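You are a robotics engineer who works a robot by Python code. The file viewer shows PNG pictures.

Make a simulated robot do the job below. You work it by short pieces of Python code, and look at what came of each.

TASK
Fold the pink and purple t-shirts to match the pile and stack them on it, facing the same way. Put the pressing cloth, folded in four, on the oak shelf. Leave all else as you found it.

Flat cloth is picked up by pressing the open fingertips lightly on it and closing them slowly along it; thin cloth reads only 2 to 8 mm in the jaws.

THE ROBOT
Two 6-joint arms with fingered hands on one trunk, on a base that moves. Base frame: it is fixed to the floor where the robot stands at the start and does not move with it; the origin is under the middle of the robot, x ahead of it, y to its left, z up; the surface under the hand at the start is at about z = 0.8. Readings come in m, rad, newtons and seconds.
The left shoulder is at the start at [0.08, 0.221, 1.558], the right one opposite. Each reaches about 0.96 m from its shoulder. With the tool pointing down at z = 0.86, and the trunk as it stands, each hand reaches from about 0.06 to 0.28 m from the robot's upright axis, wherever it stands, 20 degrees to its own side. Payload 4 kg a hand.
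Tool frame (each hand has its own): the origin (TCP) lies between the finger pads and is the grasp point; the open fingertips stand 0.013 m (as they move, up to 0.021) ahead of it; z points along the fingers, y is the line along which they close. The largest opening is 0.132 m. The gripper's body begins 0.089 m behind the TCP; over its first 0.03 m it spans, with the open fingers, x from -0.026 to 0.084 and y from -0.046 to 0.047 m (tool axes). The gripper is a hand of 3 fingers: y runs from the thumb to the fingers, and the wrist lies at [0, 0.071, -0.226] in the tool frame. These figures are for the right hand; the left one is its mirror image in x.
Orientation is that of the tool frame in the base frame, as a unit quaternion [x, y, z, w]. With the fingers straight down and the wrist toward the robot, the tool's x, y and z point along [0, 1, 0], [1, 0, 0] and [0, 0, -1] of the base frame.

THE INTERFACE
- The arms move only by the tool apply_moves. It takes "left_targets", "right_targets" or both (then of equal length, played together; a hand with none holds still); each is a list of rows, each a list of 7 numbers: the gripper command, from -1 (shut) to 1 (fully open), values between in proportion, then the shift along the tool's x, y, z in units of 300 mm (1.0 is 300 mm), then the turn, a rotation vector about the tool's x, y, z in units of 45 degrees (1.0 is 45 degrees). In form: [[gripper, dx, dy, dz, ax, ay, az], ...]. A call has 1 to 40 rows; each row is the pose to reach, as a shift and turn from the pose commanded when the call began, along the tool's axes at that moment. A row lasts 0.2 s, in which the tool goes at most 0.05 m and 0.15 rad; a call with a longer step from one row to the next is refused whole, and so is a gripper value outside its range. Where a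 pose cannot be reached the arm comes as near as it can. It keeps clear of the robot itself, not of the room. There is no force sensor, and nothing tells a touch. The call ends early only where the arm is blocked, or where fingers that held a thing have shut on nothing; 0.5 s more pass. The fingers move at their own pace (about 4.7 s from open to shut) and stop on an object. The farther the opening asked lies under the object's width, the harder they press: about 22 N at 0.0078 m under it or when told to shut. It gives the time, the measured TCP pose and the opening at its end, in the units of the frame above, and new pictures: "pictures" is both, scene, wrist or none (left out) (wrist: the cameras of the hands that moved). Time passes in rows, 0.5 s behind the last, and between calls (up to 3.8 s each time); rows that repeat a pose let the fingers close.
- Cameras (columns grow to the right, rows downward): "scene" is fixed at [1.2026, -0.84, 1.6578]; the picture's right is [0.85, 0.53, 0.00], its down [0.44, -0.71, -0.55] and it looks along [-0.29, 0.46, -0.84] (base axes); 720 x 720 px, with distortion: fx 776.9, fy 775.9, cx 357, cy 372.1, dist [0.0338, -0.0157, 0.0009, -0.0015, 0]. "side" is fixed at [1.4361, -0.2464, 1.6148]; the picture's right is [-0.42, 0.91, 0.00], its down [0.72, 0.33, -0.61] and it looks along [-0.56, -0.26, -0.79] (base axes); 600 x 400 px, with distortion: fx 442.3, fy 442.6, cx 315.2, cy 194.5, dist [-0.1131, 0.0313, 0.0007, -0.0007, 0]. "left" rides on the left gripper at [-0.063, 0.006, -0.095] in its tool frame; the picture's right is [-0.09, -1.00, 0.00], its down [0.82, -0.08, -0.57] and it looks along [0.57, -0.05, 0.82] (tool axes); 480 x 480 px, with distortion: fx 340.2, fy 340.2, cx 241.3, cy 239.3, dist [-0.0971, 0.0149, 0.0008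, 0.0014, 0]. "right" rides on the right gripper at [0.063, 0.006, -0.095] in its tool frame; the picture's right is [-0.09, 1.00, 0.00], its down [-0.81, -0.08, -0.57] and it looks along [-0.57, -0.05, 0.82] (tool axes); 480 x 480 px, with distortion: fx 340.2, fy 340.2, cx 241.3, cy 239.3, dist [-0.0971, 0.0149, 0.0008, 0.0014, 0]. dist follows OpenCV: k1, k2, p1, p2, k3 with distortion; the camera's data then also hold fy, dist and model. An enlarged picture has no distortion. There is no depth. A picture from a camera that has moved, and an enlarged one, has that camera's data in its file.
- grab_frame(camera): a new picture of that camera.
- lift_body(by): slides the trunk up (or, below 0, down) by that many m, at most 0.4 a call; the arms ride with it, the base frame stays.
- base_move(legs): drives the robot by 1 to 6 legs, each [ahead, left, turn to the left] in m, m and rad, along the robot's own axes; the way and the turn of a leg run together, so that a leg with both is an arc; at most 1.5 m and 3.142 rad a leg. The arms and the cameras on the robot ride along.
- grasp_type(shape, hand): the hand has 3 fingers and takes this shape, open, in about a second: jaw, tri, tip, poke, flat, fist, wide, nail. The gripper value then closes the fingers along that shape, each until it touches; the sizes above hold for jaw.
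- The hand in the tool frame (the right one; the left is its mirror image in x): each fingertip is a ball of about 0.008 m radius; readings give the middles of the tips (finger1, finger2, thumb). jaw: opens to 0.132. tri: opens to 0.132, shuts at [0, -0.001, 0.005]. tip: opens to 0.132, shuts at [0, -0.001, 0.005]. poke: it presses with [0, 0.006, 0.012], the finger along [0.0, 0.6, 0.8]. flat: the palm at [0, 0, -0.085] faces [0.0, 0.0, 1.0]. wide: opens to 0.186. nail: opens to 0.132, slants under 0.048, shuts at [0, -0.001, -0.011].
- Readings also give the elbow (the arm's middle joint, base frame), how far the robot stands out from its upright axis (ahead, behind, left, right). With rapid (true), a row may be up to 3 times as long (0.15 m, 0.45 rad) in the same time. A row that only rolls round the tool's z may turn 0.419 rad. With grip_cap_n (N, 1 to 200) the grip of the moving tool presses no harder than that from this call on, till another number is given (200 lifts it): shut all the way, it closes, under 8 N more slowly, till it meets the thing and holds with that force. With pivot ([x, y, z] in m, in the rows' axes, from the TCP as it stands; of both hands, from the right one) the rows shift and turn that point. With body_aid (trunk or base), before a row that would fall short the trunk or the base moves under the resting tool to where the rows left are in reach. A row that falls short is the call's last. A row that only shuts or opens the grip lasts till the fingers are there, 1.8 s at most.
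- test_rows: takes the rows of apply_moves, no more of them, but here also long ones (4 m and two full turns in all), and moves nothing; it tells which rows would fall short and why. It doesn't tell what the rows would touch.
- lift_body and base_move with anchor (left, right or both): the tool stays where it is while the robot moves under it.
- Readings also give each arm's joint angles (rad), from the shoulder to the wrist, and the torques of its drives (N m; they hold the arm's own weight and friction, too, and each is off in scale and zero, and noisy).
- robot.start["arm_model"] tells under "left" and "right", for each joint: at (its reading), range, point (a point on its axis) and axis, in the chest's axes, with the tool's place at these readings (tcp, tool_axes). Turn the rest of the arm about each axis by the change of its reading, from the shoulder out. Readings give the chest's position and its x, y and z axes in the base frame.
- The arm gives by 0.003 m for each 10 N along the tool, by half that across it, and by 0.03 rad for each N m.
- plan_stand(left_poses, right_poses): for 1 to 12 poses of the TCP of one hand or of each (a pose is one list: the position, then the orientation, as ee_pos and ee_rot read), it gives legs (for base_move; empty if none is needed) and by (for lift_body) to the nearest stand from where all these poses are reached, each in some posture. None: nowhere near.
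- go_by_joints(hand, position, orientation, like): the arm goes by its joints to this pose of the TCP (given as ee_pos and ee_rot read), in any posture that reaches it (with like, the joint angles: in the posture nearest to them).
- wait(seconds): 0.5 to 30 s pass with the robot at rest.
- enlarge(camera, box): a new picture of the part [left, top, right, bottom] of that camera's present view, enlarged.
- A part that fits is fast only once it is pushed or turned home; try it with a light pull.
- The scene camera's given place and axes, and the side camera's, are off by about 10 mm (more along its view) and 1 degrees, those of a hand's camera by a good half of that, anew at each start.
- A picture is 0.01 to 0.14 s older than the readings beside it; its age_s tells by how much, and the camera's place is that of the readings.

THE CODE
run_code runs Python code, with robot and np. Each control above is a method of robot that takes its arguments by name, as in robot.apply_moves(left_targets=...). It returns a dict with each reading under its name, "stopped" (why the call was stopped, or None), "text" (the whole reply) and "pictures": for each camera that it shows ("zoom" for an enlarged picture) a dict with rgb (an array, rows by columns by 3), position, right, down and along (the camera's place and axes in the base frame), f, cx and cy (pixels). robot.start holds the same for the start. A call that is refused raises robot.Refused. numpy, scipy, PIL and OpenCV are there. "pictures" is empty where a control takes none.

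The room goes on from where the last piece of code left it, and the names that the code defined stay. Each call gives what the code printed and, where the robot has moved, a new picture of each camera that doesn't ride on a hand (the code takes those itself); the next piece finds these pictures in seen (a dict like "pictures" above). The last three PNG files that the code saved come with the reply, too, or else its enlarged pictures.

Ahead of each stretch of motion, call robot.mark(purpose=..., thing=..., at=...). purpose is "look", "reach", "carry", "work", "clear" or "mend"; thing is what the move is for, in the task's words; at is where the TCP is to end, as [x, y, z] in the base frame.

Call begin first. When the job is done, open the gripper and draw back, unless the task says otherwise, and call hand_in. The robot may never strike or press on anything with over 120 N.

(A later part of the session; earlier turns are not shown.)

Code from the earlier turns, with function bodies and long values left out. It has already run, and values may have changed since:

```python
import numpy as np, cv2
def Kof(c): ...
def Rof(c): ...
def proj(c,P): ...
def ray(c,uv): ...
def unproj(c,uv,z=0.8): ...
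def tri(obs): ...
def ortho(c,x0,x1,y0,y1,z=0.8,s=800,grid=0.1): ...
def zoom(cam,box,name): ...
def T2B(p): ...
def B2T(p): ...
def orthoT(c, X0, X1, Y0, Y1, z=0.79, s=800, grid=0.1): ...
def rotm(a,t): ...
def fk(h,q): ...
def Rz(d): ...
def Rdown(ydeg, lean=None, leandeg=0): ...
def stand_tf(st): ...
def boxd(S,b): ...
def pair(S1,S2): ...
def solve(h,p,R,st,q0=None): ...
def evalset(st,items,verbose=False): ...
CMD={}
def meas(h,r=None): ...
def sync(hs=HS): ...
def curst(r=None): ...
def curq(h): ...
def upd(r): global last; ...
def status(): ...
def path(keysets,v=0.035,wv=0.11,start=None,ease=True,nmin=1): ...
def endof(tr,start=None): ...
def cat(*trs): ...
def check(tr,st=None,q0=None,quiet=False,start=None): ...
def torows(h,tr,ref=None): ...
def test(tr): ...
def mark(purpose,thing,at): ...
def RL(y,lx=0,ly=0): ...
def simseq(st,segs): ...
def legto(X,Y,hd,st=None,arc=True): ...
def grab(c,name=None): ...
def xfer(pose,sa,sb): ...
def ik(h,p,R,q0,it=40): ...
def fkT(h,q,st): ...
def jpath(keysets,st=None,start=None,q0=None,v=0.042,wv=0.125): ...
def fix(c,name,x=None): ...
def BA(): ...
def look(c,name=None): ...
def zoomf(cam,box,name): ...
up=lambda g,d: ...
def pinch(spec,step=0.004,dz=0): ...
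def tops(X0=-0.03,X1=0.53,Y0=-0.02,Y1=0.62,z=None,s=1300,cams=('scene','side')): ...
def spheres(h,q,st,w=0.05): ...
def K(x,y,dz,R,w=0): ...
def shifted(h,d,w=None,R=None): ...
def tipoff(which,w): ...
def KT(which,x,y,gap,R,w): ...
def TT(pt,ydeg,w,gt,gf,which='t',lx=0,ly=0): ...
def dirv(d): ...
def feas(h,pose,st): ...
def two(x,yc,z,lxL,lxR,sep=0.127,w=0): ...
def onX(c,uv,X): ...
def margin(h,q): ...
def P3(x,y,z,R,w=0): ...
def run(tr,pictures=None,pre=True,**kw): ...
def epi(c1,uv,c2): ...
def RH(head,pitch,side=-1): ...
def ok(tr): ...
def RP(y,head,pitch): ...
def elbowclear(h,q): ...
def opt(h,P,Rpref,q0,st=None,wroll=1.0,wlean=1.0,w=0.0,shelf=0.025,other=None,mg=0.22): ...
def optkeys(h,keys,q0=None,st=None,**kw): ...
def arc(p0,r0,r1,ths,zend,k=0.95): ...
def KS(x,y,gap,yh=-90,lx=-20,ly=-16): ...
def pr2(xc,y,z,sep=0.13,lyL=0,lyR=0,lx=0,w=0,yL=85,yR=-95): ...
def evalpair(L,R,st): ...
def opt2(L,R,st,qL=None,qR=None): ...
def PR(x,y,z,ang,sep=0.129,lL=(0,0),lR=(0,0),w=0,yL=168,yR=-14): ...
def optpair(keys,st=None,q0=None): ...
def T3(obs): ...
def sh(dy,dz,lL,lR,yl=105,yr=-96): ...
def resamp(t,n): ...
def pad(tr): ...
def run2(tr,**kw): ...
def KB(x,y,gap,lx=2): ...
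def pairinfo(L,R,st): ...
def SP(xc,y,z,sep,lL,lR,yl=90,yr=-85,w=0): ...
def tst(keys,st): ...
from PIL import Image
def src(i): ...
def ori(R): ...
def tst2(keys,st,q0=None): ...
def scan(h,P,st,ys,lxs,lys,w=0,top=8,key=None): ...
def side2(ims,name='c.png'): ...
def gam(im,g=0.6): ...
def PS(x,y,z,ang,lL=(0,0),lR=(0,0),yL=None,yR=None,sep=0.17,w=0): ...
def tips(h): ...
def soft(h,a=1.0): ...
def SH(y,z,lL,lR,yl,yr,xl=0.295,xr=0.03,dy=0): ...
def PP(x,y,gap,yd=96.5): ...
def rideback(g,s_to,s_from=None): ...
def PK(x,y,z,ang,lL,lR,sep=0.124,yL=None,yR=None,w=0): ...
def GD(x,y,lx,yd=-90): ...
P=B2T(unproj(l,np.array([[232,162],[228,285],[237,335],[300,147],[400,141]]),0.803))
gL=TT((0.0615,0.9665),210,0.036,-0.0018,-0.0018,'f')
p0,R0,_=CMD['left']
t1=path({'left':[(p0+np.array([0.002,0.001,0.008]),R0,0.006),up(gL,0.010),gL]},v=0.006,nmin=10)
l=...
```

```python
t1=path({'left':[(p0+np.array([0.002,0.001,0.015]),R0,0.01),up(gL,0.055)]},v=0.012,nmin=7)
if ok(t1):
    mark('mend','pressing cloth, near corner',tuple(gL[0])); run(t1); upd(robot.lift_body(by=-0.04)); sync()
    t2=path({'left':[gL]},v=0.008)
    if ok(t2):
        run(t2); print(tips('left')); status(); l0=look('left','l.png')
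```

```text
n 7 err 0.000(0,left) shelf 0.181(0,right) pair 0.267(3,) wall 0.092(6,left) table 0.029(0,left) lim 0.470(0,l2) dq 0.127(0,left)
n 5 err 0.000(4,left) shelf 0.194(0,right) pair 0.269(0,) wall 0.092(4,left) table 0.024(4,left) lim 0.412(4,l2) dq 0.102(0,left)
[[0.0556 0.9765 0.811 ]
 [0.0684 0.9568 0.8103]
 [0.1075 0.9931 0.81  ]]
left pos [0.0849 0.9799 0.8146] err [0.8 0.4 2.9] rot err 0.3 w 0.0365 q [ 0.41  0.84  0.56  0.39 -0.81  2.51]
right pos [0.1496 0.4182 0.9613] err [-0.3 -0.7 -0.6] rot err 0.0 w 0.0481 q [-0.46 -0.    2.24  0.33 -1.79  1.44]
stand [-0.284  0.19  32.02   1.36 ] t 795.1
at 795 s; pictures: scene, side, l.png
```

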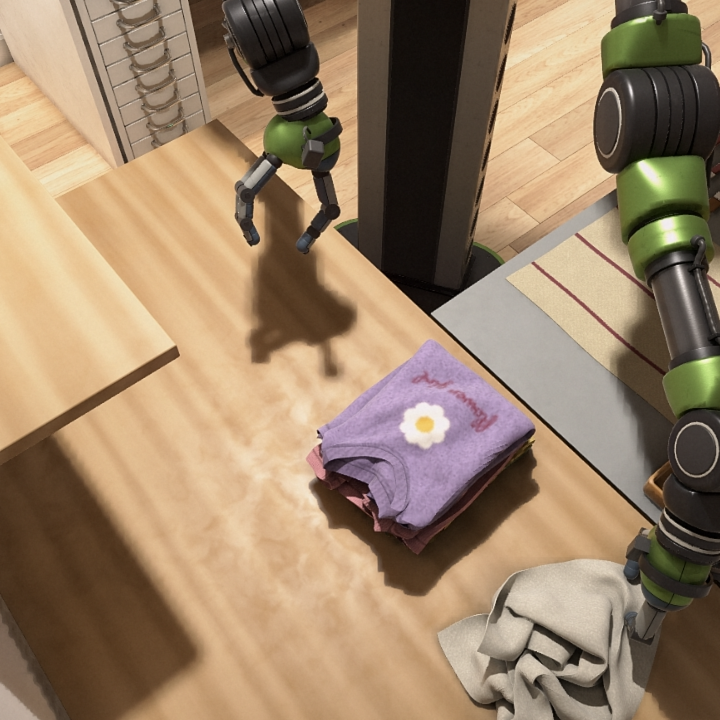

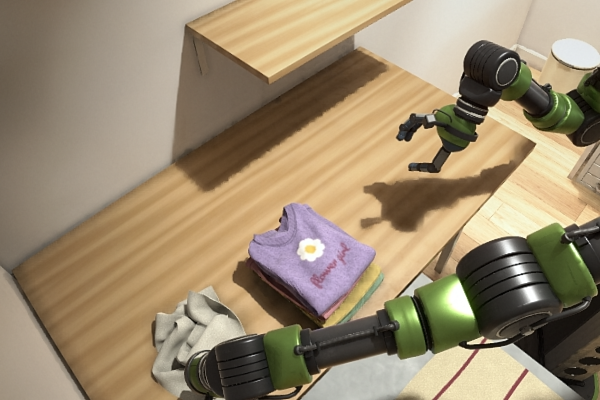

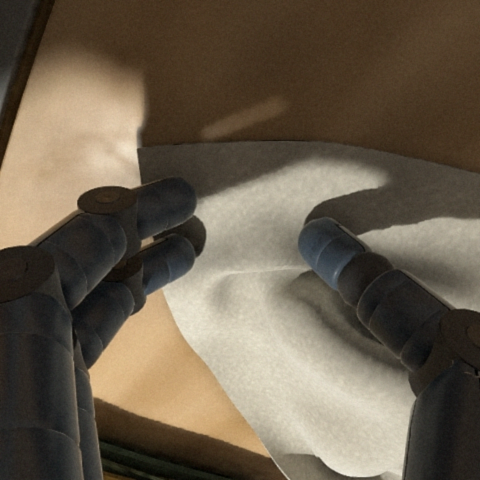

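```python
mark('reach','pressing cloth, near corner',tuple(gL[0]))
run(pinch({'left':0.0},step=0.003),grip_cap_n=18); status(); l=look('left','l.png')
```

```text
left pos [0.0846 0.9792 0.8127] err [ 0.5 -0.4  1. ] rot err 0.4 w 0.0103 q [ 0.41  0.84  0.56  0.38 -0.81  2.51]
right pos [0.1495 0.4187 0.961 ] err [-0.3 -0.2 -0.9] rot err 0.1 w 0.0481 q [-0.46 -0.    2.25  0.33 -1.79  1.44]
stand [-0.284  0.19  32.02   1.36 ] t 798.1
at 798 s; pictures: scene, side, l.png
```

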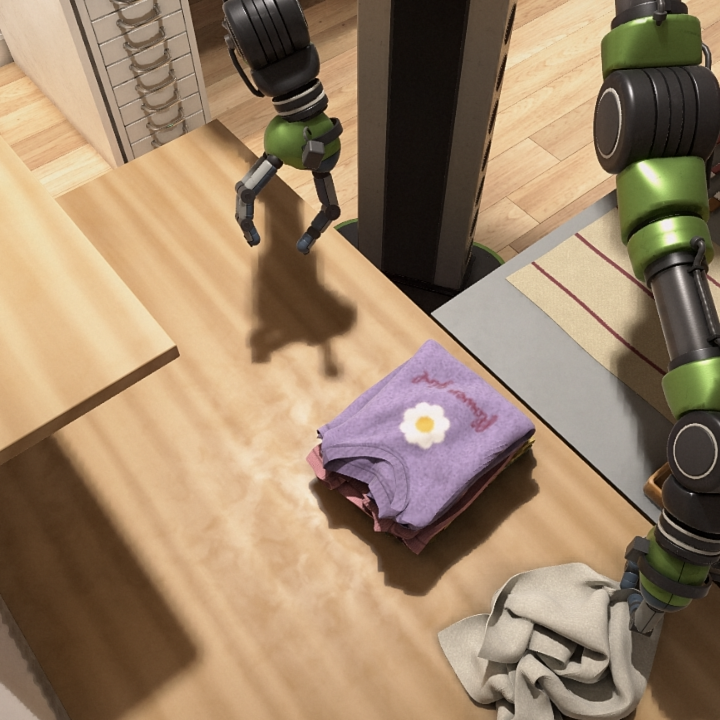

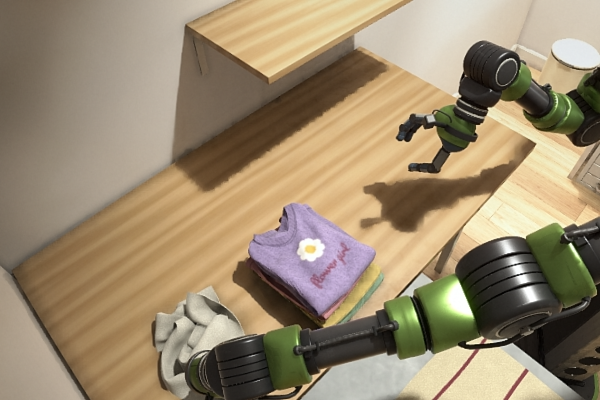

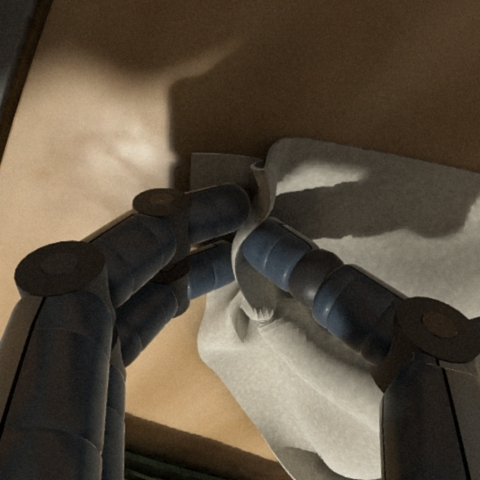

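```python
kl=optkeys('left',[P3(0.09,0.983,0.87,RL(208,-3,-3),0),P3(0.125,0.995,1.0,RL(205,-14,-16),0),P3(0.15,1.0,1.17,RL(200,-26,-30),0)]); print([ori(k[1]) for k in kl])
tr=path({'left':kl},v=0.035)
if ok(tr):
    mark('carry','pressing cloth',(0.15,0.47,1.40)); run(tr); status(); l=look('left','l.png')
```

```text
left dev [0, 0, 0] q [ 0.38  0.74  1.53  0.47 -1.01  2.45]
[(-152, -3, -3), (-157, -14, -16), (-167, -29, -32)]
n 13 err 0.000(2,left) shelf 0.195(0,right) pair 0.250(8,) wall 0.092(0,left) table 0.033(0,left) lim 0.472(3,l5) dq 0.191(1,left)
left pos [0.1505 1.0001 1.1692] err [ 0.5  0.1 -0.8] rot err 0.4 w 0.0095 q [ 0.38  0.74  1.56  0.48 -1.03  2.46]
right pos [0.1496 0.4189 0.9609] err [-0.2  0.  -1. ] rot err 0.1 w 0.0481 q [-0.46 -0.    2.25  0.33 -1.79  1.44]
stand [-0.284  0.19  32.02   1.36 ] t 801.2
at 801 s; pictures: scene, side, l.png
```

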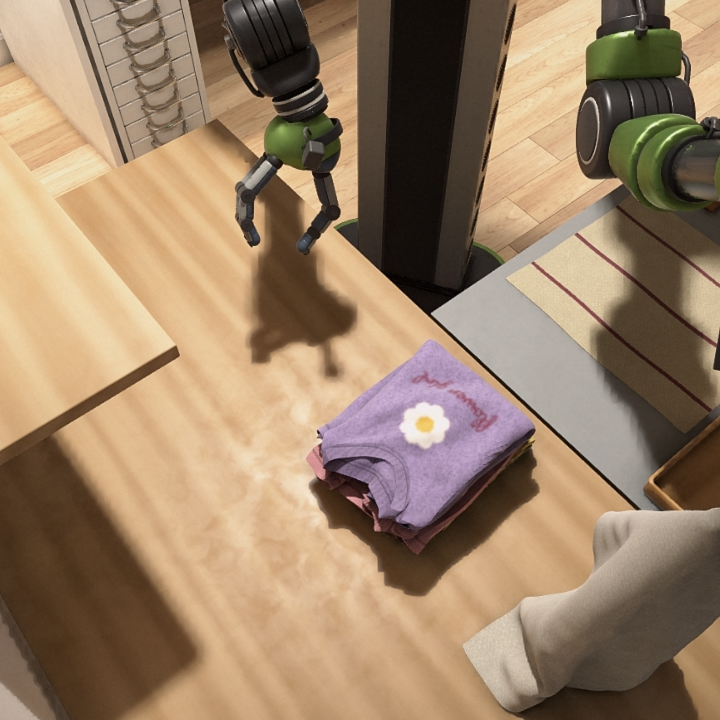

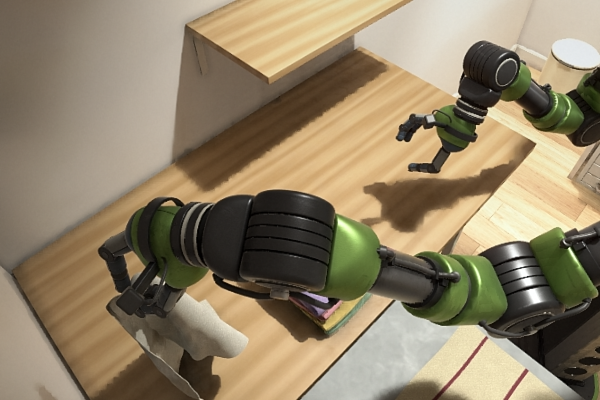

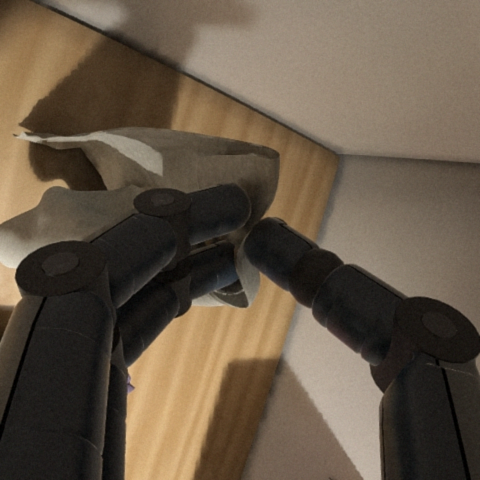

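```python
cs=B2T(np.array([[1.2026,-0.84,1.6578],[1.4361,-0.2464,1.6148]])); print(cs.round(3))
st=curst(); S=spheres('left',curq('left'),(*st[:3],1.582),0)
print([round(float((np.linalg.norm(S[:,:3]-c,axis=1)-S[:,3]).min()),3) for c in cs], S[:,2].max().round(2))
print(B2T(unproj(seen['scene'],np.array([[463,645],[515,712]]),0.803)).round(3))
```

```text
[[ 0.482  0.976  1.658]
 [-0.156  0.993  1.615]]
[0.366, 0.157] 1.58
[[0.264 0.882 0.803]
 [0.267 0.963 0.803]]
at 801 s; pictures: none, as the robot has not moved
```

```python
upd(robot.lift_body(by=0.222)); sync(); CMD['left']=(*CMD['left'][:2],0); status(); l=look('left','l.png'); r=look('right','r.png')
```

```text
left pos [0.1503 1.0003 1.3902] err [0. 0. 0.] rot err 0.0 w 0.0092 q [ 0.38  0.74  1.56  0.48 -1.03  2.46]
right pos [0.1492 0.4182 1.1815] err [0. 0. 0.] rot err 0.0 w 0.0481 q [-0.46 -0.01  2.25  0.33 -1.79  1.44]
stand [-0.284  0.19  32.02   1.582] t 808.4
at 809 s; pictures: scene, side, l.png, r.png
```

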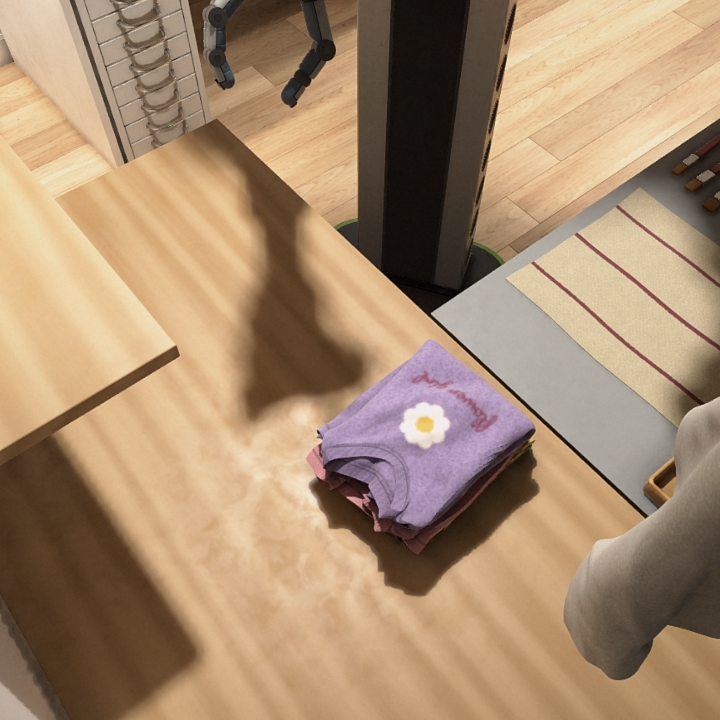

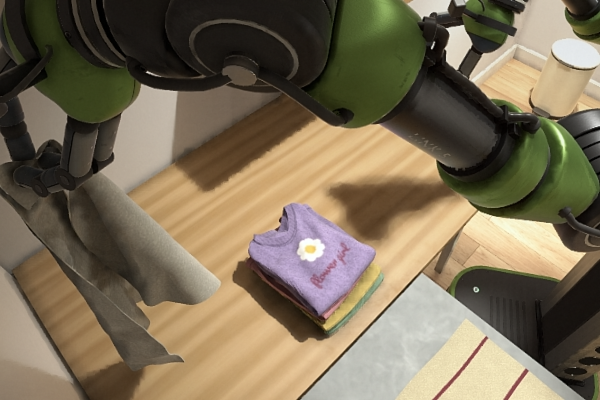

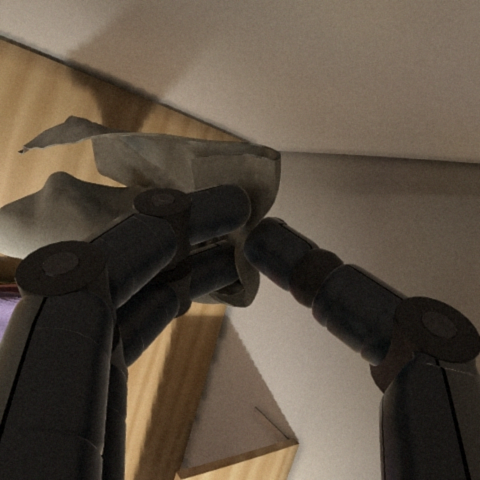

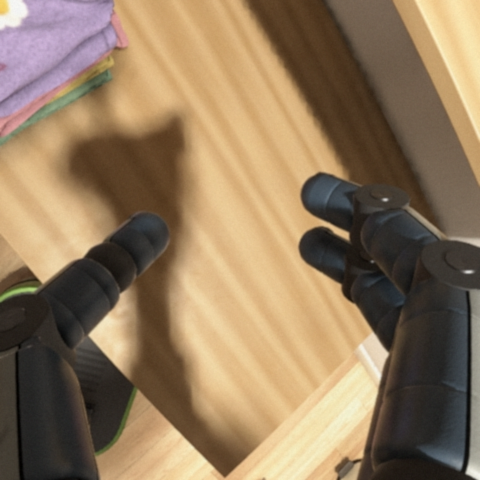

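```python
sc=seen['scene']; sd=seen['side']
for z in (0.9,0.95,1.0,1.05): print(z,B2T(unproj(sc,np.array([[620,678],[565,610]]),z)).round(3).tolist(),B2T(unproj(sd,np.array([[184,361],[219,285]]),z)).round(3).tolist())
print(T3([(sd,(184,361)),(l,(20,151))]),T3([(sd,(219,285)),(l,(0,212))]))
for s in [(-0.425,0.193,0,1.582),(-0.36,0.193,0,1.582),(-0.36,0.193,0,1.50)]:
  for yr in (0,180):
    tst2([(P3(x,0.445,z,RL(180,lx,0)),P3(x,0.155,z,RL(yr,lx,0))) for x,z,lx in [(0.08,1.17,-30),(0.26,0.99,-20),(0.16,0.88,-15),(0.08,0.82,-22)]],s)
```

```text
0.9 [[0.195, 1.003, 0.9], [0.189, 0.929, 0.9]] [[0.146, 0.989, 0.9], [0.213, 0.864, 0.9]]
0.95 [[0.214, 1.001, 0.95], [0.208, 0.932, 0.95]] [[0.125, 0.989, 0.95], [0.188, 0.873, 0.95]]
1.0 [[0.233, 1.0, 1.0], [0.228, 0.935, 1.0]] [[0.104, 0.989, 1.0], [0.162, 0.882, 1.0]]
1.05 [[0.252, 0.998, 1.05], [0.247, 0.938, 1.05]] [[0.083, 0.99, 1.05], [0.136, 0.891, 1.05]]
([0.0921, 0.9972, 1.0278], [0.0077, 0.0077]) ([0.0827, 0.9313, 1.1499], [0.0222, 0.0222])
[-0.425, 0.193, 0.0, 1.582]
    ((175, -32, 3), (-14, -56, -13), '')
    ((177, -21, 3), (0, -21, 0), '')
    ((179, -15, 1), (0, -15, 0), '')
    ((176, -25, 7), (0, -22, 0), '')
    [ 0.23 -0.09  1.1   1.85 -0.35  1.2 ] [-0.42  0.32  0.79  0.13 -1.41  0.38]
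[-0.425, 0.193, 0.0, 1.582]
    ((175, -32, 3), (180, -30, 0), '')
    ((177, -21, 3), (180, -20, 0), '')
    ((179, -15, 1), (-180, -15, 0), '')
    ((176, -25, 7), (-180, -22, 0), '')
    [ 0.23 -0.09  1.1   1.85 -0.35  1.2 ] [-0.58  0.05  0.99 -1.5  -0.51 -1.34]
[-0.36, 0.193, 0.0, 1.582]
    ((179, -46, 8), (-14, -56, -11), '')
    ((177, -21, 3), (-2, -27, -1), '')
    ((179, -15, 1), (0, -15, 0), '')
    ((177, -24, 6), (0, -22, 0), '')
    [ 0.26 -0.25  1.26  1.79 -0.35  1.23] [-0.49  0.12  1.08  0.15 -1.48  0.45]
[-0.36, 0.193, 0.0, 1.582]
    ((179, -46, 8), (-180, -30, 0), '')
    ((177, -21, 3), (180, -20, 0), '')
    ((179, -15, 1), (-180, -15, 0), '')
    ((177, -24, 6), (-180, -22, 0), '')
    [ 0.26 -0.25  1.26  1.79 -0.35  1.23] [-0.71 -0.1   1.15 -1.43 -0.62 -1.35]
[-0.36, 0.193, 0.0, 1.5]
    ((167, -23, 37), (-9, -78, 42), '')
    ((173, -22, 4), (-7, -41, -5), '')
    ((177, -16, 2), (-4, -27, -3), '')
    ((178, -19, 3), (0, -22, 0), '')
    [ 0.19 -0.36  1.66  0.66 -0.35  2.42] [-0.49  0.03  1.43  0.15 -1.75  0.49]
[-0.36, 0.193, 0.0, 1.5]
    ((167, -23, 37), (176, -29, 14), '')
    ((173, -22, 4), (180, -20, 0), '')
    ((177, -16, 2), (-180, -15, 0), '')
    ((178, -19, 3), (-180, -22, 0), '')
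    [ 0.19 -0.36  1.66  0.66 -0.35  2.42] [-0.71 -0.21  1.53 -1.1  -0.7  -1.76]
at 809 s; pictures: none, as the robot has not moved
```

```python
st=curst(); s2=(-0.40,0.193,0,1.582)
tgt=rideback(P3(0.13,0.45,1.42,RL(180,-45,20),0),s2,st); print(tgt[0].round(3),ori(tgt[1]))
kl=optkeys('left',[P3(0.12,0.88,1.42,RL(200,-34,-24),0),tgt]); print([ori(k[1]) for k in kl])
tr=path({'left':kl},v=0.035); print(ok(tr))
print(legto(*s2[:3]))
```

```text
[0.029 0.689 1.42 ] (-138, -49, -9)
left dev [0, 28] q [ 0.59  0.12  2.35  1.36 -1.14  2.78]
[(-165, -36, -27), (-153, -64, 24)]
n 13 err 0.000(0,left) shelf 0.190(0,right) pair 0.236(4,) wall 0.128(0,left) table 0.349(0,right) lim 0.194(9,l5) dq 0.131(10,left)
True
[-0.11243808199102158, 0.03559340989537792, -0.5588621771937626]
at 812 s; pictures: scene, side
```

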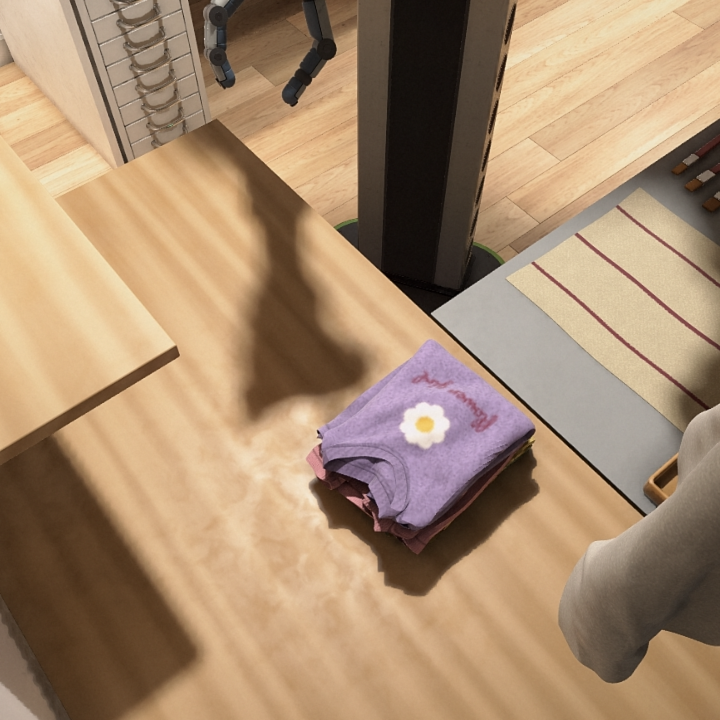

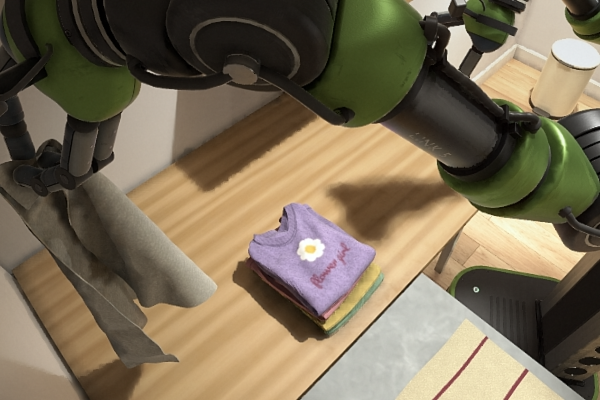

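```python
s2=(-0.425,0.193,0,1.582)
tgt=rideback(P3(0.165,0.47,1.405,RL(165,-42,12),0),s2,st); print(tgt[0].round(3),ori(tgt[1]))
kl=optkeys('left',[P3(0.115,0.88,1.405,RL(195,-34,-24),0),tgt],wroll=0.6); print([ori(k[1]) for k in kl])
tr=path({'left':kl},v=0.032)
if ok(tr):
    run(tr); upd(robot.base_move(legs=[legto(*s2[:3])])); sync(); CMD['left']=(*CMD['left'][:2],0); status(); print(ori(CMD['left'][1]))
    l=look('left'); r=look('right'); side2([Image.fromarray(x['rgb']) for x in (l,r)])
```

```text
[0.07  0.738 1.405] (-163, -43, -15)
left dev [0, 6] q [ 0.38  0.3   2.35  0.77 -1.33  2.78]
[(-171, -36, -27), (-170, -43, -11)]
n 11 err 0.000(10,left) shelf 0.190(0,right) pair 0.239(4,) wall 0.127(0,left) table 0.349(0,right) lim 0.219(10,l2) dq 0.112(2,left)
left pos [0.1637 0.4662 1.4055] err [0. 0. 0.] rot err 0.0 w 0.0065 q [ 0.38  0.3   2.37  0.77 -1.34  2.79]
right pos [0.0595 0.1549 1.1834] err [0. 0. 0.] rot err 0.0 w 0.0481 q [-0.46 -0.    2.25  0.33 -1.8   1.44]
stand [-0.423  0.199 -0.122  1.582] t 816.8
(157, -42, 18)
at 817 s; pictures: scene, side, c.png
```

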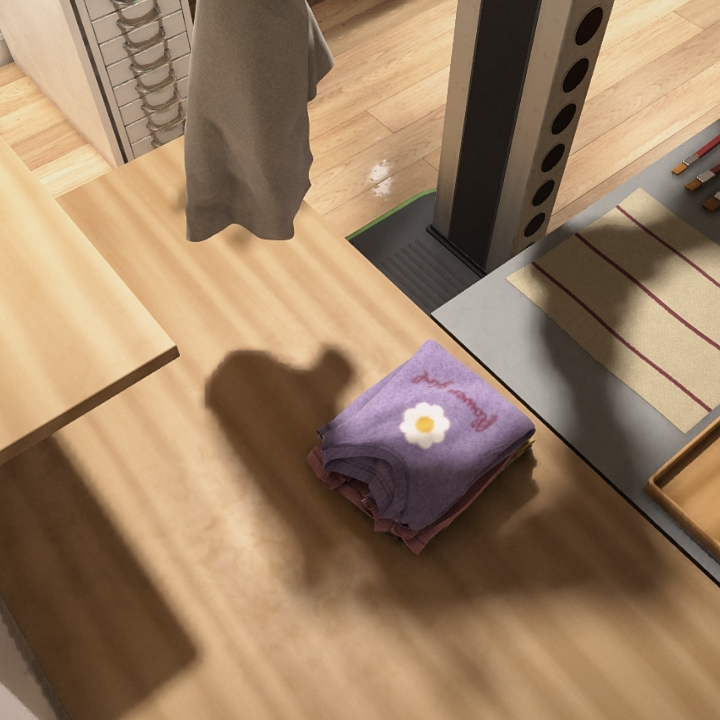

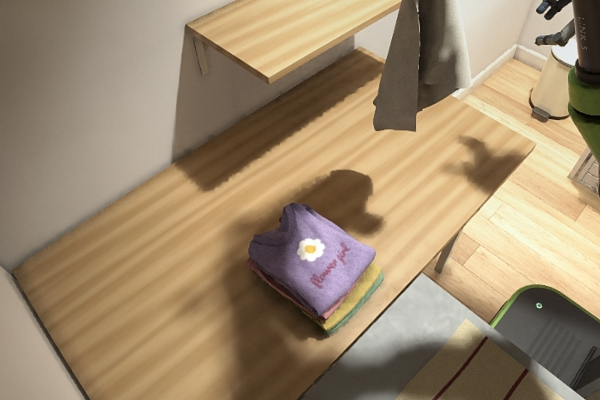

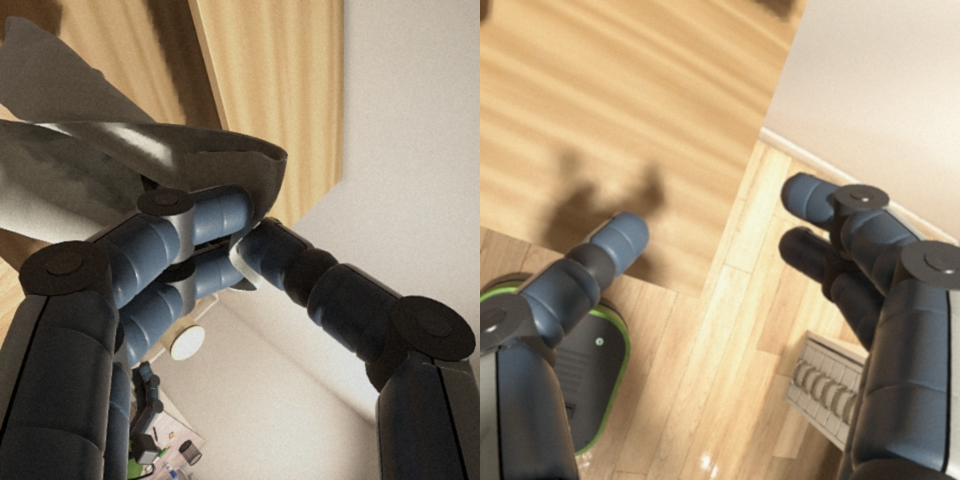

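```python
a=zoomf('scene',[130,0,390,260],'a.png'); b=zoomf('side',[330,0,540,140],'b.png'); l=look('left','l.png')
print(T3([(a,(160,668)),(b,(127,371))]),T3([(a,(452,660)),(b,(245,373))]))
```

```text
([0.2447, 0.3929, 0.9655], [0.0253, 0.0253]) ([0.1435, 0.4303, 0.9999], [0.0249, 0.0249])
at 822 s; pictures: a.png, b.png, l.png
```

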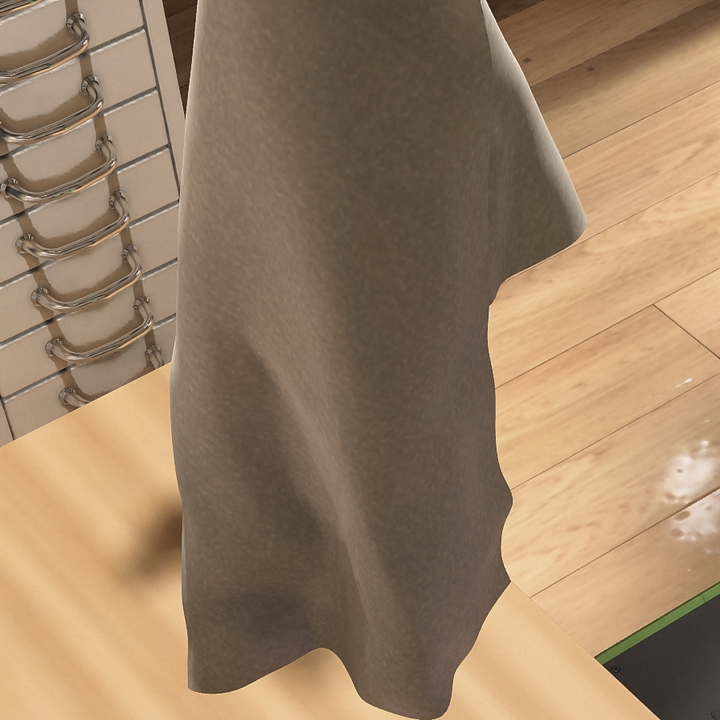

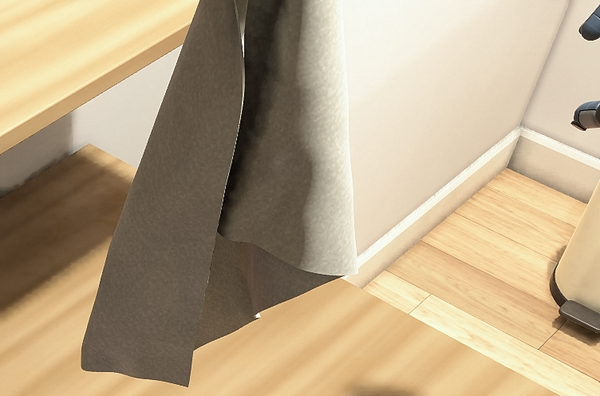

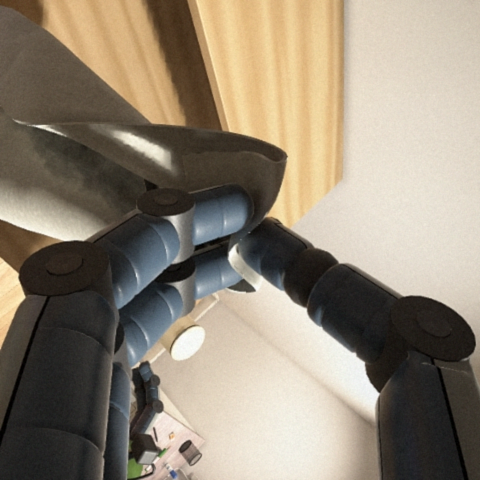

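```python
a=zoomf('scene',[130,0,410,280],'a.png'); b=zoomf('side',[330,0,540,140],'b.png'); l=look('left','l.png'); b2=zoomf('side',[330,0,540,140],'d.png'); print(np.abs(b['rgb'].astype(int)-b2['rgb']).mean())
side2([Image.fromarray(b['rgb']),Image.fromarray(b2['rgb'])],'b.png'); Image.fromarray(a['rgb']).save('a.png'); Image.fromarray(l['rgb']).save('l.png')
```

```text
0.7777006172839506
at 823 s; pictures: b.png, a.png, l.png
```

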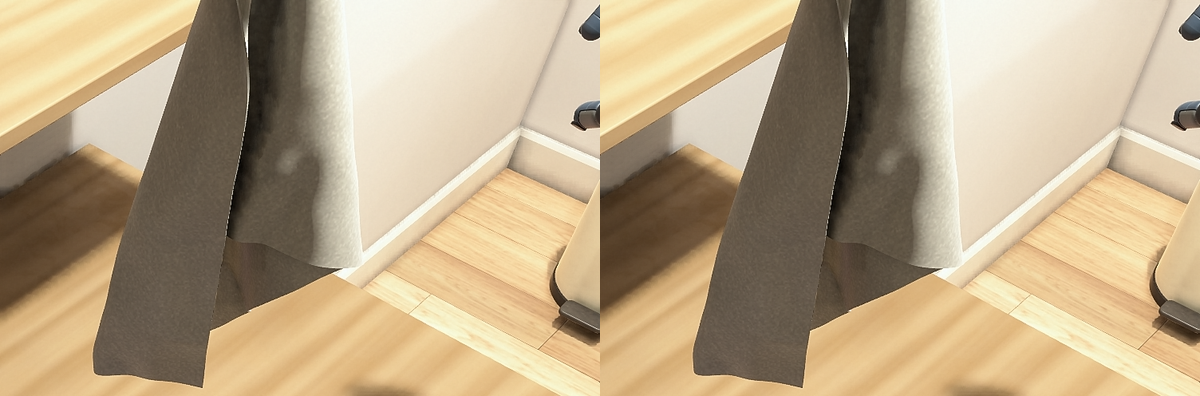

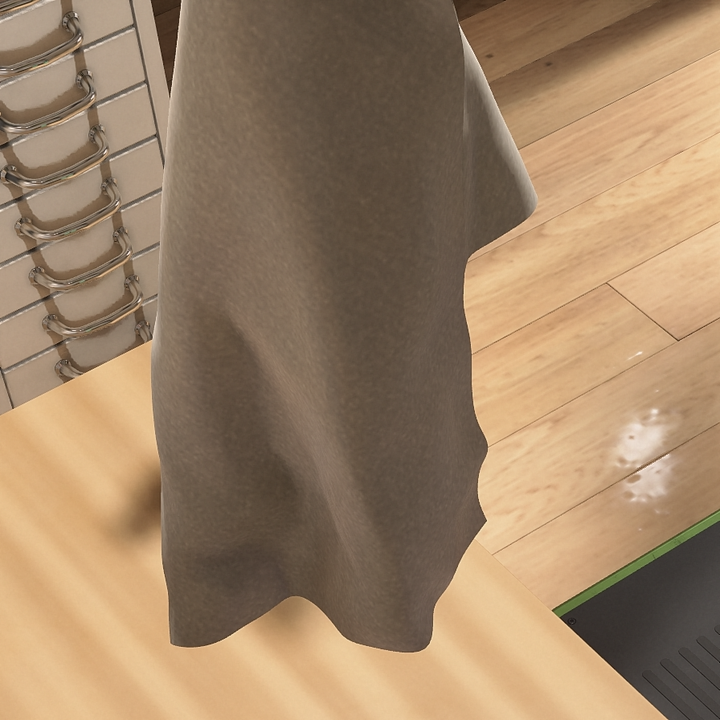

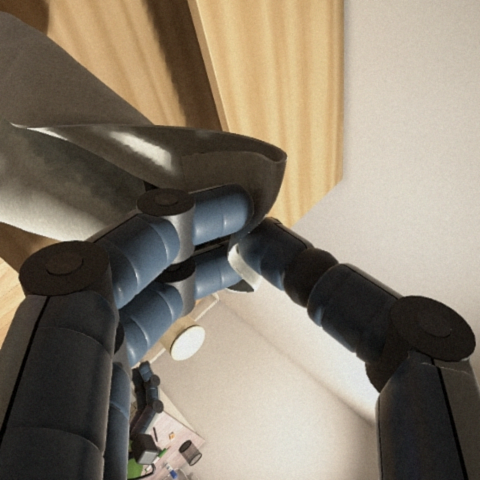

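```python
print('D',T3([(a,(486,521)),(b,(203,387))]),'bulge',T3([(a,(425,650)),(b,(95,372))]),'B?',T3([(a,(172,645)),(b,(248,311))]),'side bulge',T3([(a,(536,208)),(b,(361,262))]))
for uv in [(486,521),(488,447),(428,645),(300,597),(172,645),(536,208)]:
    o=[]
    for z in (0.95,1.0,1.05,1.1,1.15):
        p=unproj(a,np.array([uv]),z); o.append((z,proj(b,p)[0].round().astype(int).tolist()))
    print(uv,o)
print(robot.grab_frame(camera='left').keys())
```

```text
D ([0.1316, 0.483, 1.0575], [0.0004, 0.0004]) bulge ([0.1939, 0.5238, 1.0575], [0.0, 0.0]) B? ([0.2169, 0.3151, 0.9384], [0.031, 0.031]) side bulge ([0.0713, 0.4399, 1.1653], [0.0064, 0.0064])
(486, 521) [(0.95, [318, 470]), (1.0, [268, 433]), (1.05, [213, 393]), (1.1, [151, 348]), (1.15, [81, 297])]
(488, 447) [(0.95, [384, 464]), (1.0, [333, 428]), (1.05, [276, 387]), (1.1, [212, 342]), (1.15, [141, 292])]
(428, 645) [(0.95, [207, 455]), (1.0, [160, 419]), (1.05, [107, 379]), (1.1, [49, 335]), (1.15, [-17, 285])]
(300, 597) [(0.95, [226, 394]), (1.0, [180, 361]), (1.05, [129, 325]), (1.1, [73, 283]), (1.15, [9, 237])]
(172, 645) [(0.95, [173, 349]), (1.0, [130, 318]), (1.05, [82, 283]), (1.1, [28, 244]), (1.15, [-32, 200])]
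(536, 208) [(0.95, [634, 464]), (1.0, [577, 428]), (1.05, [515, 387]), (1.1, [444, 342]), (1.15, [365, 292])]
dict_keys(['stopped', 'text', 'taken', 'pictures'])
at 823 s; pictures: none, as the robot has not moved
```

```python
st=curst()
def RH(hd,pitch,opt_=1,roll=0):
    "tool pointing to heading hd, pitch deg below horizontal; opt 1: camera on top"
    z=np.r_[np.cos(np.radians(pitch))*dirv(hd),-np.sin(np.radians(pitch))]; y=np.r_[dirv(hd-90 if opt_==1 else hd+90),0]
    R=np.c_[np.cross(y,z),y,z]; return R@rotm([0,0,1],np.radians(roll))
for P in [(0.152,0.496,1.08),(0.152,0.40,1.08),(0.152,0.40,1.15)]:
  for o in (1,2):
    out=[]
    for hd in (20,35):
        for pitch in (-10,0,15,30):
            R=RH(hd,pitch,o); q,e=solve('right',np.array(P),R,st)
            out.append('%d/%d:%s'%(hd,pitch,feas('right',(P,R),st)))
    print(P,o,out)
for o in (1,2):
    q,e=solve('right',np.array([0.152,0.496,1.08]),RH(33,5,o),st); print(q.round(2),e)
```

```text
(0.152, 0.496, 1.08) 1 ['20/-10:X2', '20/0:0.11/3', '20/15:0.99/2', '20/30:1.02/0', '35/-10:X2', '35/0:0.70/2', '35/15:1.00/2', '35/30:1.11/2']
(0.152, 0.496, 1.08) 2 ['20/-10:X2', '20/0:X2', '20/15:X2', '20/30:0.55/2', '35/-10:X2', '35/0:X2', '35/15:0.77/2', '35/30:0.86/4']
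(0.152, 0.4, 1.08) 1 ['20/-10:0.25/3', '20/0:0.55/3', '20/15:1.14/0', '20/30:1.13/2', '35/-10:0.68/3', '35/0:0.95/3', '35/15:1.26/2', '35/30:1.13/4']
(0.152, 0.4, 1.08) 2 ['20/-10:X2', '20/0:0.63/4', '20/15:0.68/4', '20/30:0.62/4', '35/-10:0.65/2', '35/0:0.94/2', '35/15:0.96/0', '35/30:0.91/4']
(0.152, 0.4, 1.15) 1 ['20/-10:0.50/3', '20/0:1.07/3', '20/15:1.01/2', '20/30:0.93/2', '35/-10:0.89/3', '35/0:1.20/3', '35/15:1.04/2', '35/30:0.97/2']
(0.152, 0.4, 1.15) 2 ['20/-10:0.60/4', '20/0:0.65/4', '20/15:0.63/4', '20/30:0.54/4', '35/-10:0.95/4', '35/0:0.95/0', '35/15:0.96/0', '35/30:0.81/4']
[-0.77  0.37  0.87  2.   -0.56 -0.47] 4.1705602491020595e-06
[-1.04  0.6   0.47 -1.71 -1.18  0.45] 2.500670649648643e-05
at 823 s; pictures: none, as the robot has not moved
```

```python
Rg=RH(28,6,1); Pg=np.array([0.151,0.496,1.078]); zg=Rg[:,2]
keys=[P3(0.02,0.28,1.13,RH(25,38,1),0.06),(Pg-0.155*zg+np.array([0.005,-0.02,-0.004]),RH(30,12,1),0.06),(Pg-0.07*zg,Rg,0.06)]
tr=jpath({'right':keys},v=0.035)
print([g[0].round(3).tolist() for g in tr['right'][::3]])
if ok(tr):
    mark('reach','pressing cloth, second corner',tuple(Pg)); run2(tr); status()
    a=zoomf('scene',[130,0,410,280],'a.png'); b=zoomf('side',[330,0,540,140],'b.png'); r=look('right','r.png')
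```

```text
[[0.058, 0.162, 1.179], [0.032, 0.235, 1.138], [0.018, 0.319, 1.134], [0.017, 0.387, 1.117], [0.039, 0.426, 1.073], [0.09, 0.463, 1.085]]
n 16 err 0.000(9,right) shelf 0.241(15,right) pair 0.100(9,) wall 0.431(0,left) table 0.251(13,right) lim 0.252(0,r4) dq 0.190(11,right)
left pos [0.1648 0.4661 1.4052] err [ 1.1 -0.1 -0.3] rot err 0.0 w 0.0065 q [ 0.38  0.3   2.37  0.77 -1.34  2.79]
right pos [0.0902 0.463  1.0845] err [ 0.7 -0.3 -0.8] rot err 0.1 w 0.0592 q [-0.88  0.14  1.22  1.93 -0.34 -0.34]
stand [-0.423  0.199 -0.122  1.582] t 826.4
at 827 s; pictures: scene, side, a.png, b.png, r.png
```

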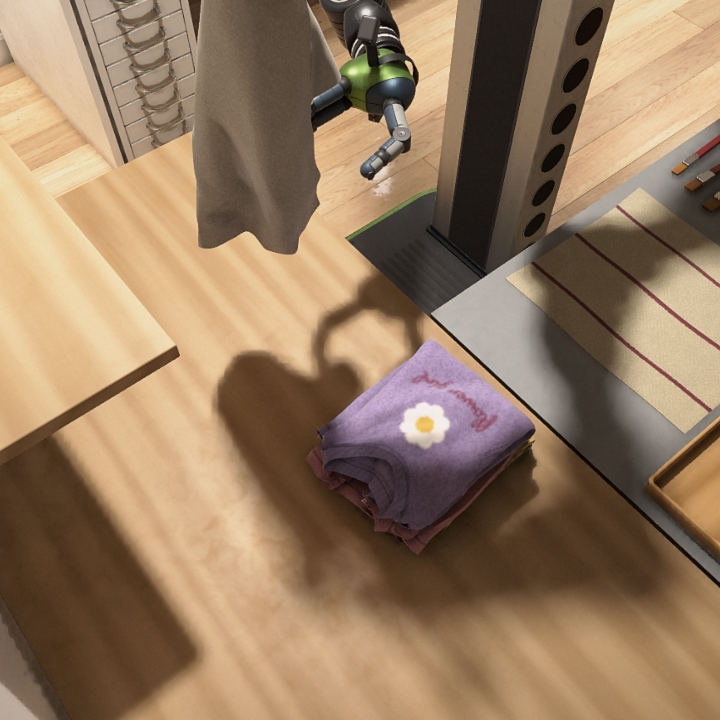

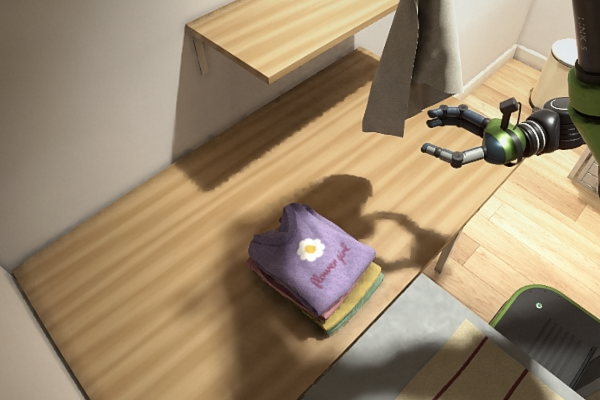

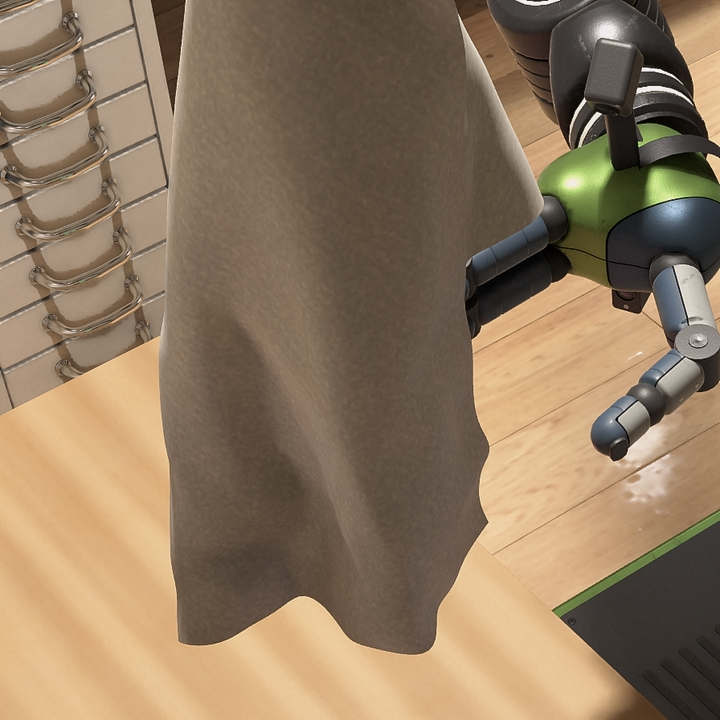

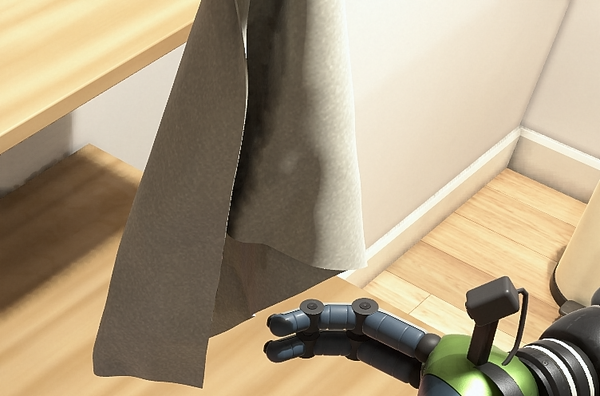

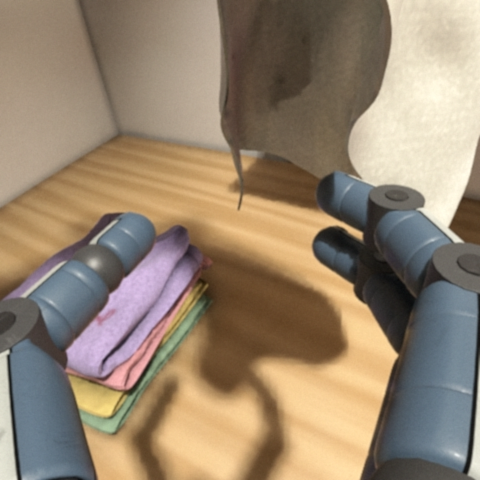

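```python
D,e=T3([(r,(239,209)),(b,(203,388)),(a,(487,522))]); print(D,e)
Pg=np.array(D)+np.r_[0.027*dirv(31),0.023]; print(Pg)
t1=path({'right':[(Pg,Rg,0.035)]},v=0.016)
t2=path({'right':[(Pg,Rg,0.0)]},start=endof(t1),nmin=8,ease=False)
if ok(cat(t1,t2)):
    run(t1); r0=look('right'); run(t2,grip_cap_n=20); status(); r=look('right'); side2([Image.fromarray(x['rgb']) for x in (r0,r)]); b=zoomf('side',[340,40,520,160],'b.png')
```

```text
[0.1318, 0.4862, 1.0606] [0.0016, 0.0022, 0.0015]
[0.1549 0.5001 1.0836]
n 15 err 0.000(0,right) shelf 0.182(6,right) pair 0.131(0,) wall 0.431(0,left) table 0.251(6,right) lim 0.781(6,r3) dq 0.073(4,right)
left pos [0.1651 0.4664 1.4049] err [ 1.4  0.2 -0.6] rot err 0.0 w 0.0065 q [ 0.38  0.3   2.37  0.77 -1.34  2.79]
right pos [0.1555 0.5008 1.0821] err [ 0.6  0.7 -1.5] rot err 0.1 w 0.0053 q [-0.82  0.39  0.87  2.1  -0.44 -0.54]
stand [-0.423  0.199 -0.122  1.582] t 832.7
at 833 s; pictures: scene, side, c.png, b.png
```

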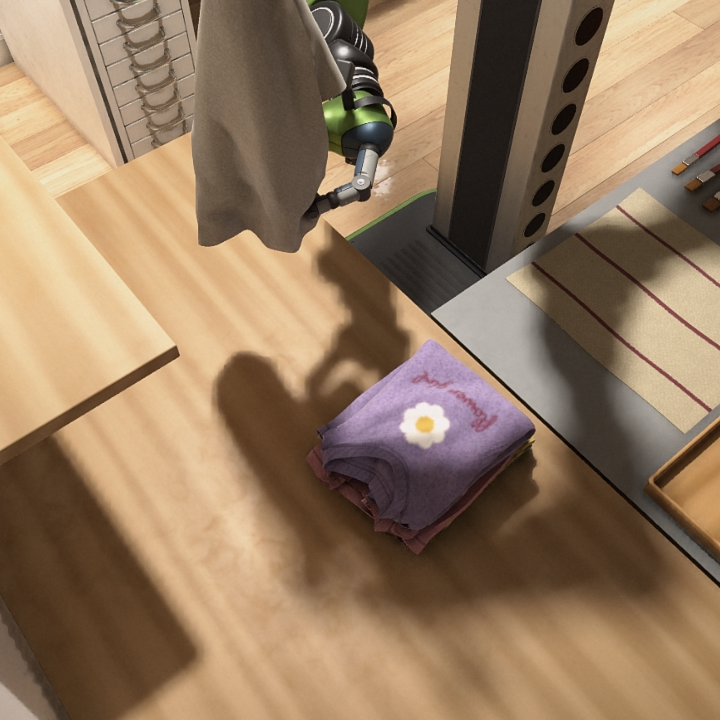

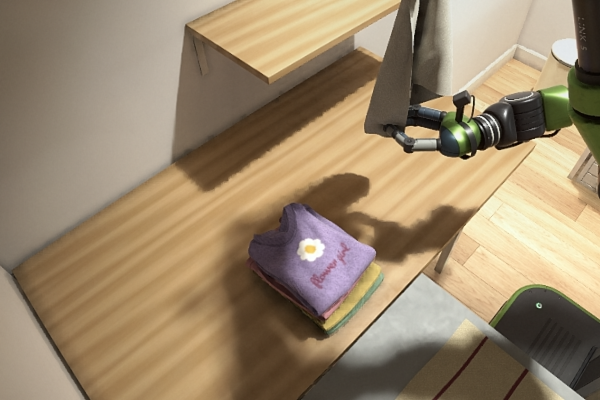

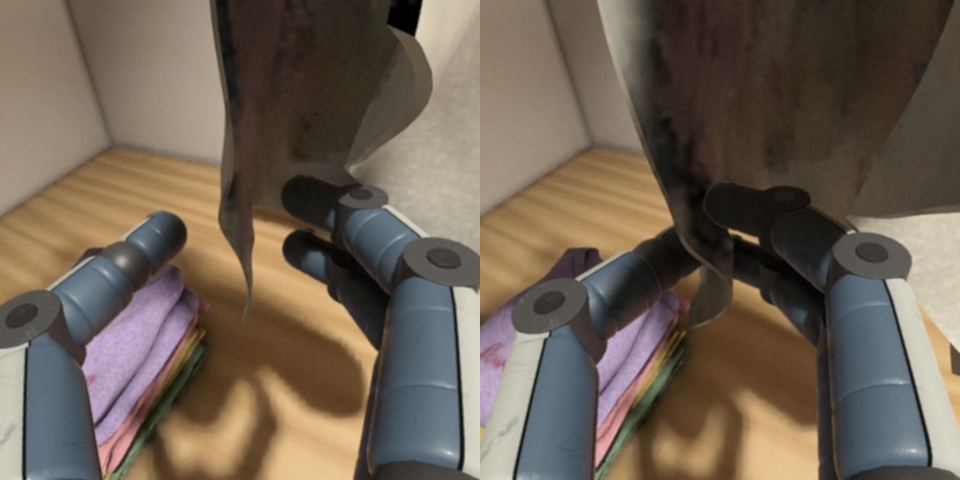

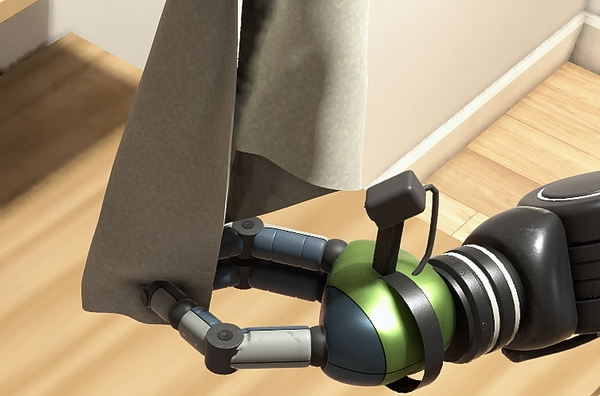

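```python
keys=[(P3(0.21,0.47,1.36,RL(165,-44,14)),P3(0.06,0.44,1.10,RH(28,28,1))),
      (P3(0.26,0.47,1.295,RL(178,-42,8)),P3(0.015,0.375,1.15,RH(28,45,1))),
      (P3(0.28,0.465,1.24,RL(190,-38,4)),P3(0.012,0.31,1.23,RH(28,52,1)))]
ks=optpair(keys); print([ori(k[1]) for h in ks for k in ks[h]])
tr=jpath(ks,v=0.028,wv=0.09); print(ok(tr)); print([round(np.linalg.norm(x[0]-y[0]),3) for x,y in zip(tr['left'],tr['right'])])
```

```text
dev ['0/0', '6/0', '15/0'] [ 0.2   0.18  1.88  0.55 -0.65  2.78] [-0.65  0.04  2.25  0.6  -1.54  1.71]
[(166, -45, 18), (174, -45, 13), (-180, -45, 14), (-62, -59, -42), (-62, -41, -25), (-62, -35, -20)]
n 18 err 0.000(0,left) shelf 0.124(17,left) pair 0.058(12,) wall 0.320(17,left) table 0.220(4,right) lim 0.198(0,l2) dq 0.199(7,right)
True
[np.float64(0.328), np.float64(0.34), np.float64(0.355), np.float64(0.365), np.float64(0.368), np.float64(0.364), np.float64(0.353), np.float64(0.336), np.float64(0.315), np.float64(0.295), np.float64(0.291), np.float64(0.295), np.float64(0.299), np.float64(0.3), np.float64(0.3), np.float64(0.302), np.float64(0.307), np.float64(0.31)]
at 834 s; pictures: scene, side
```

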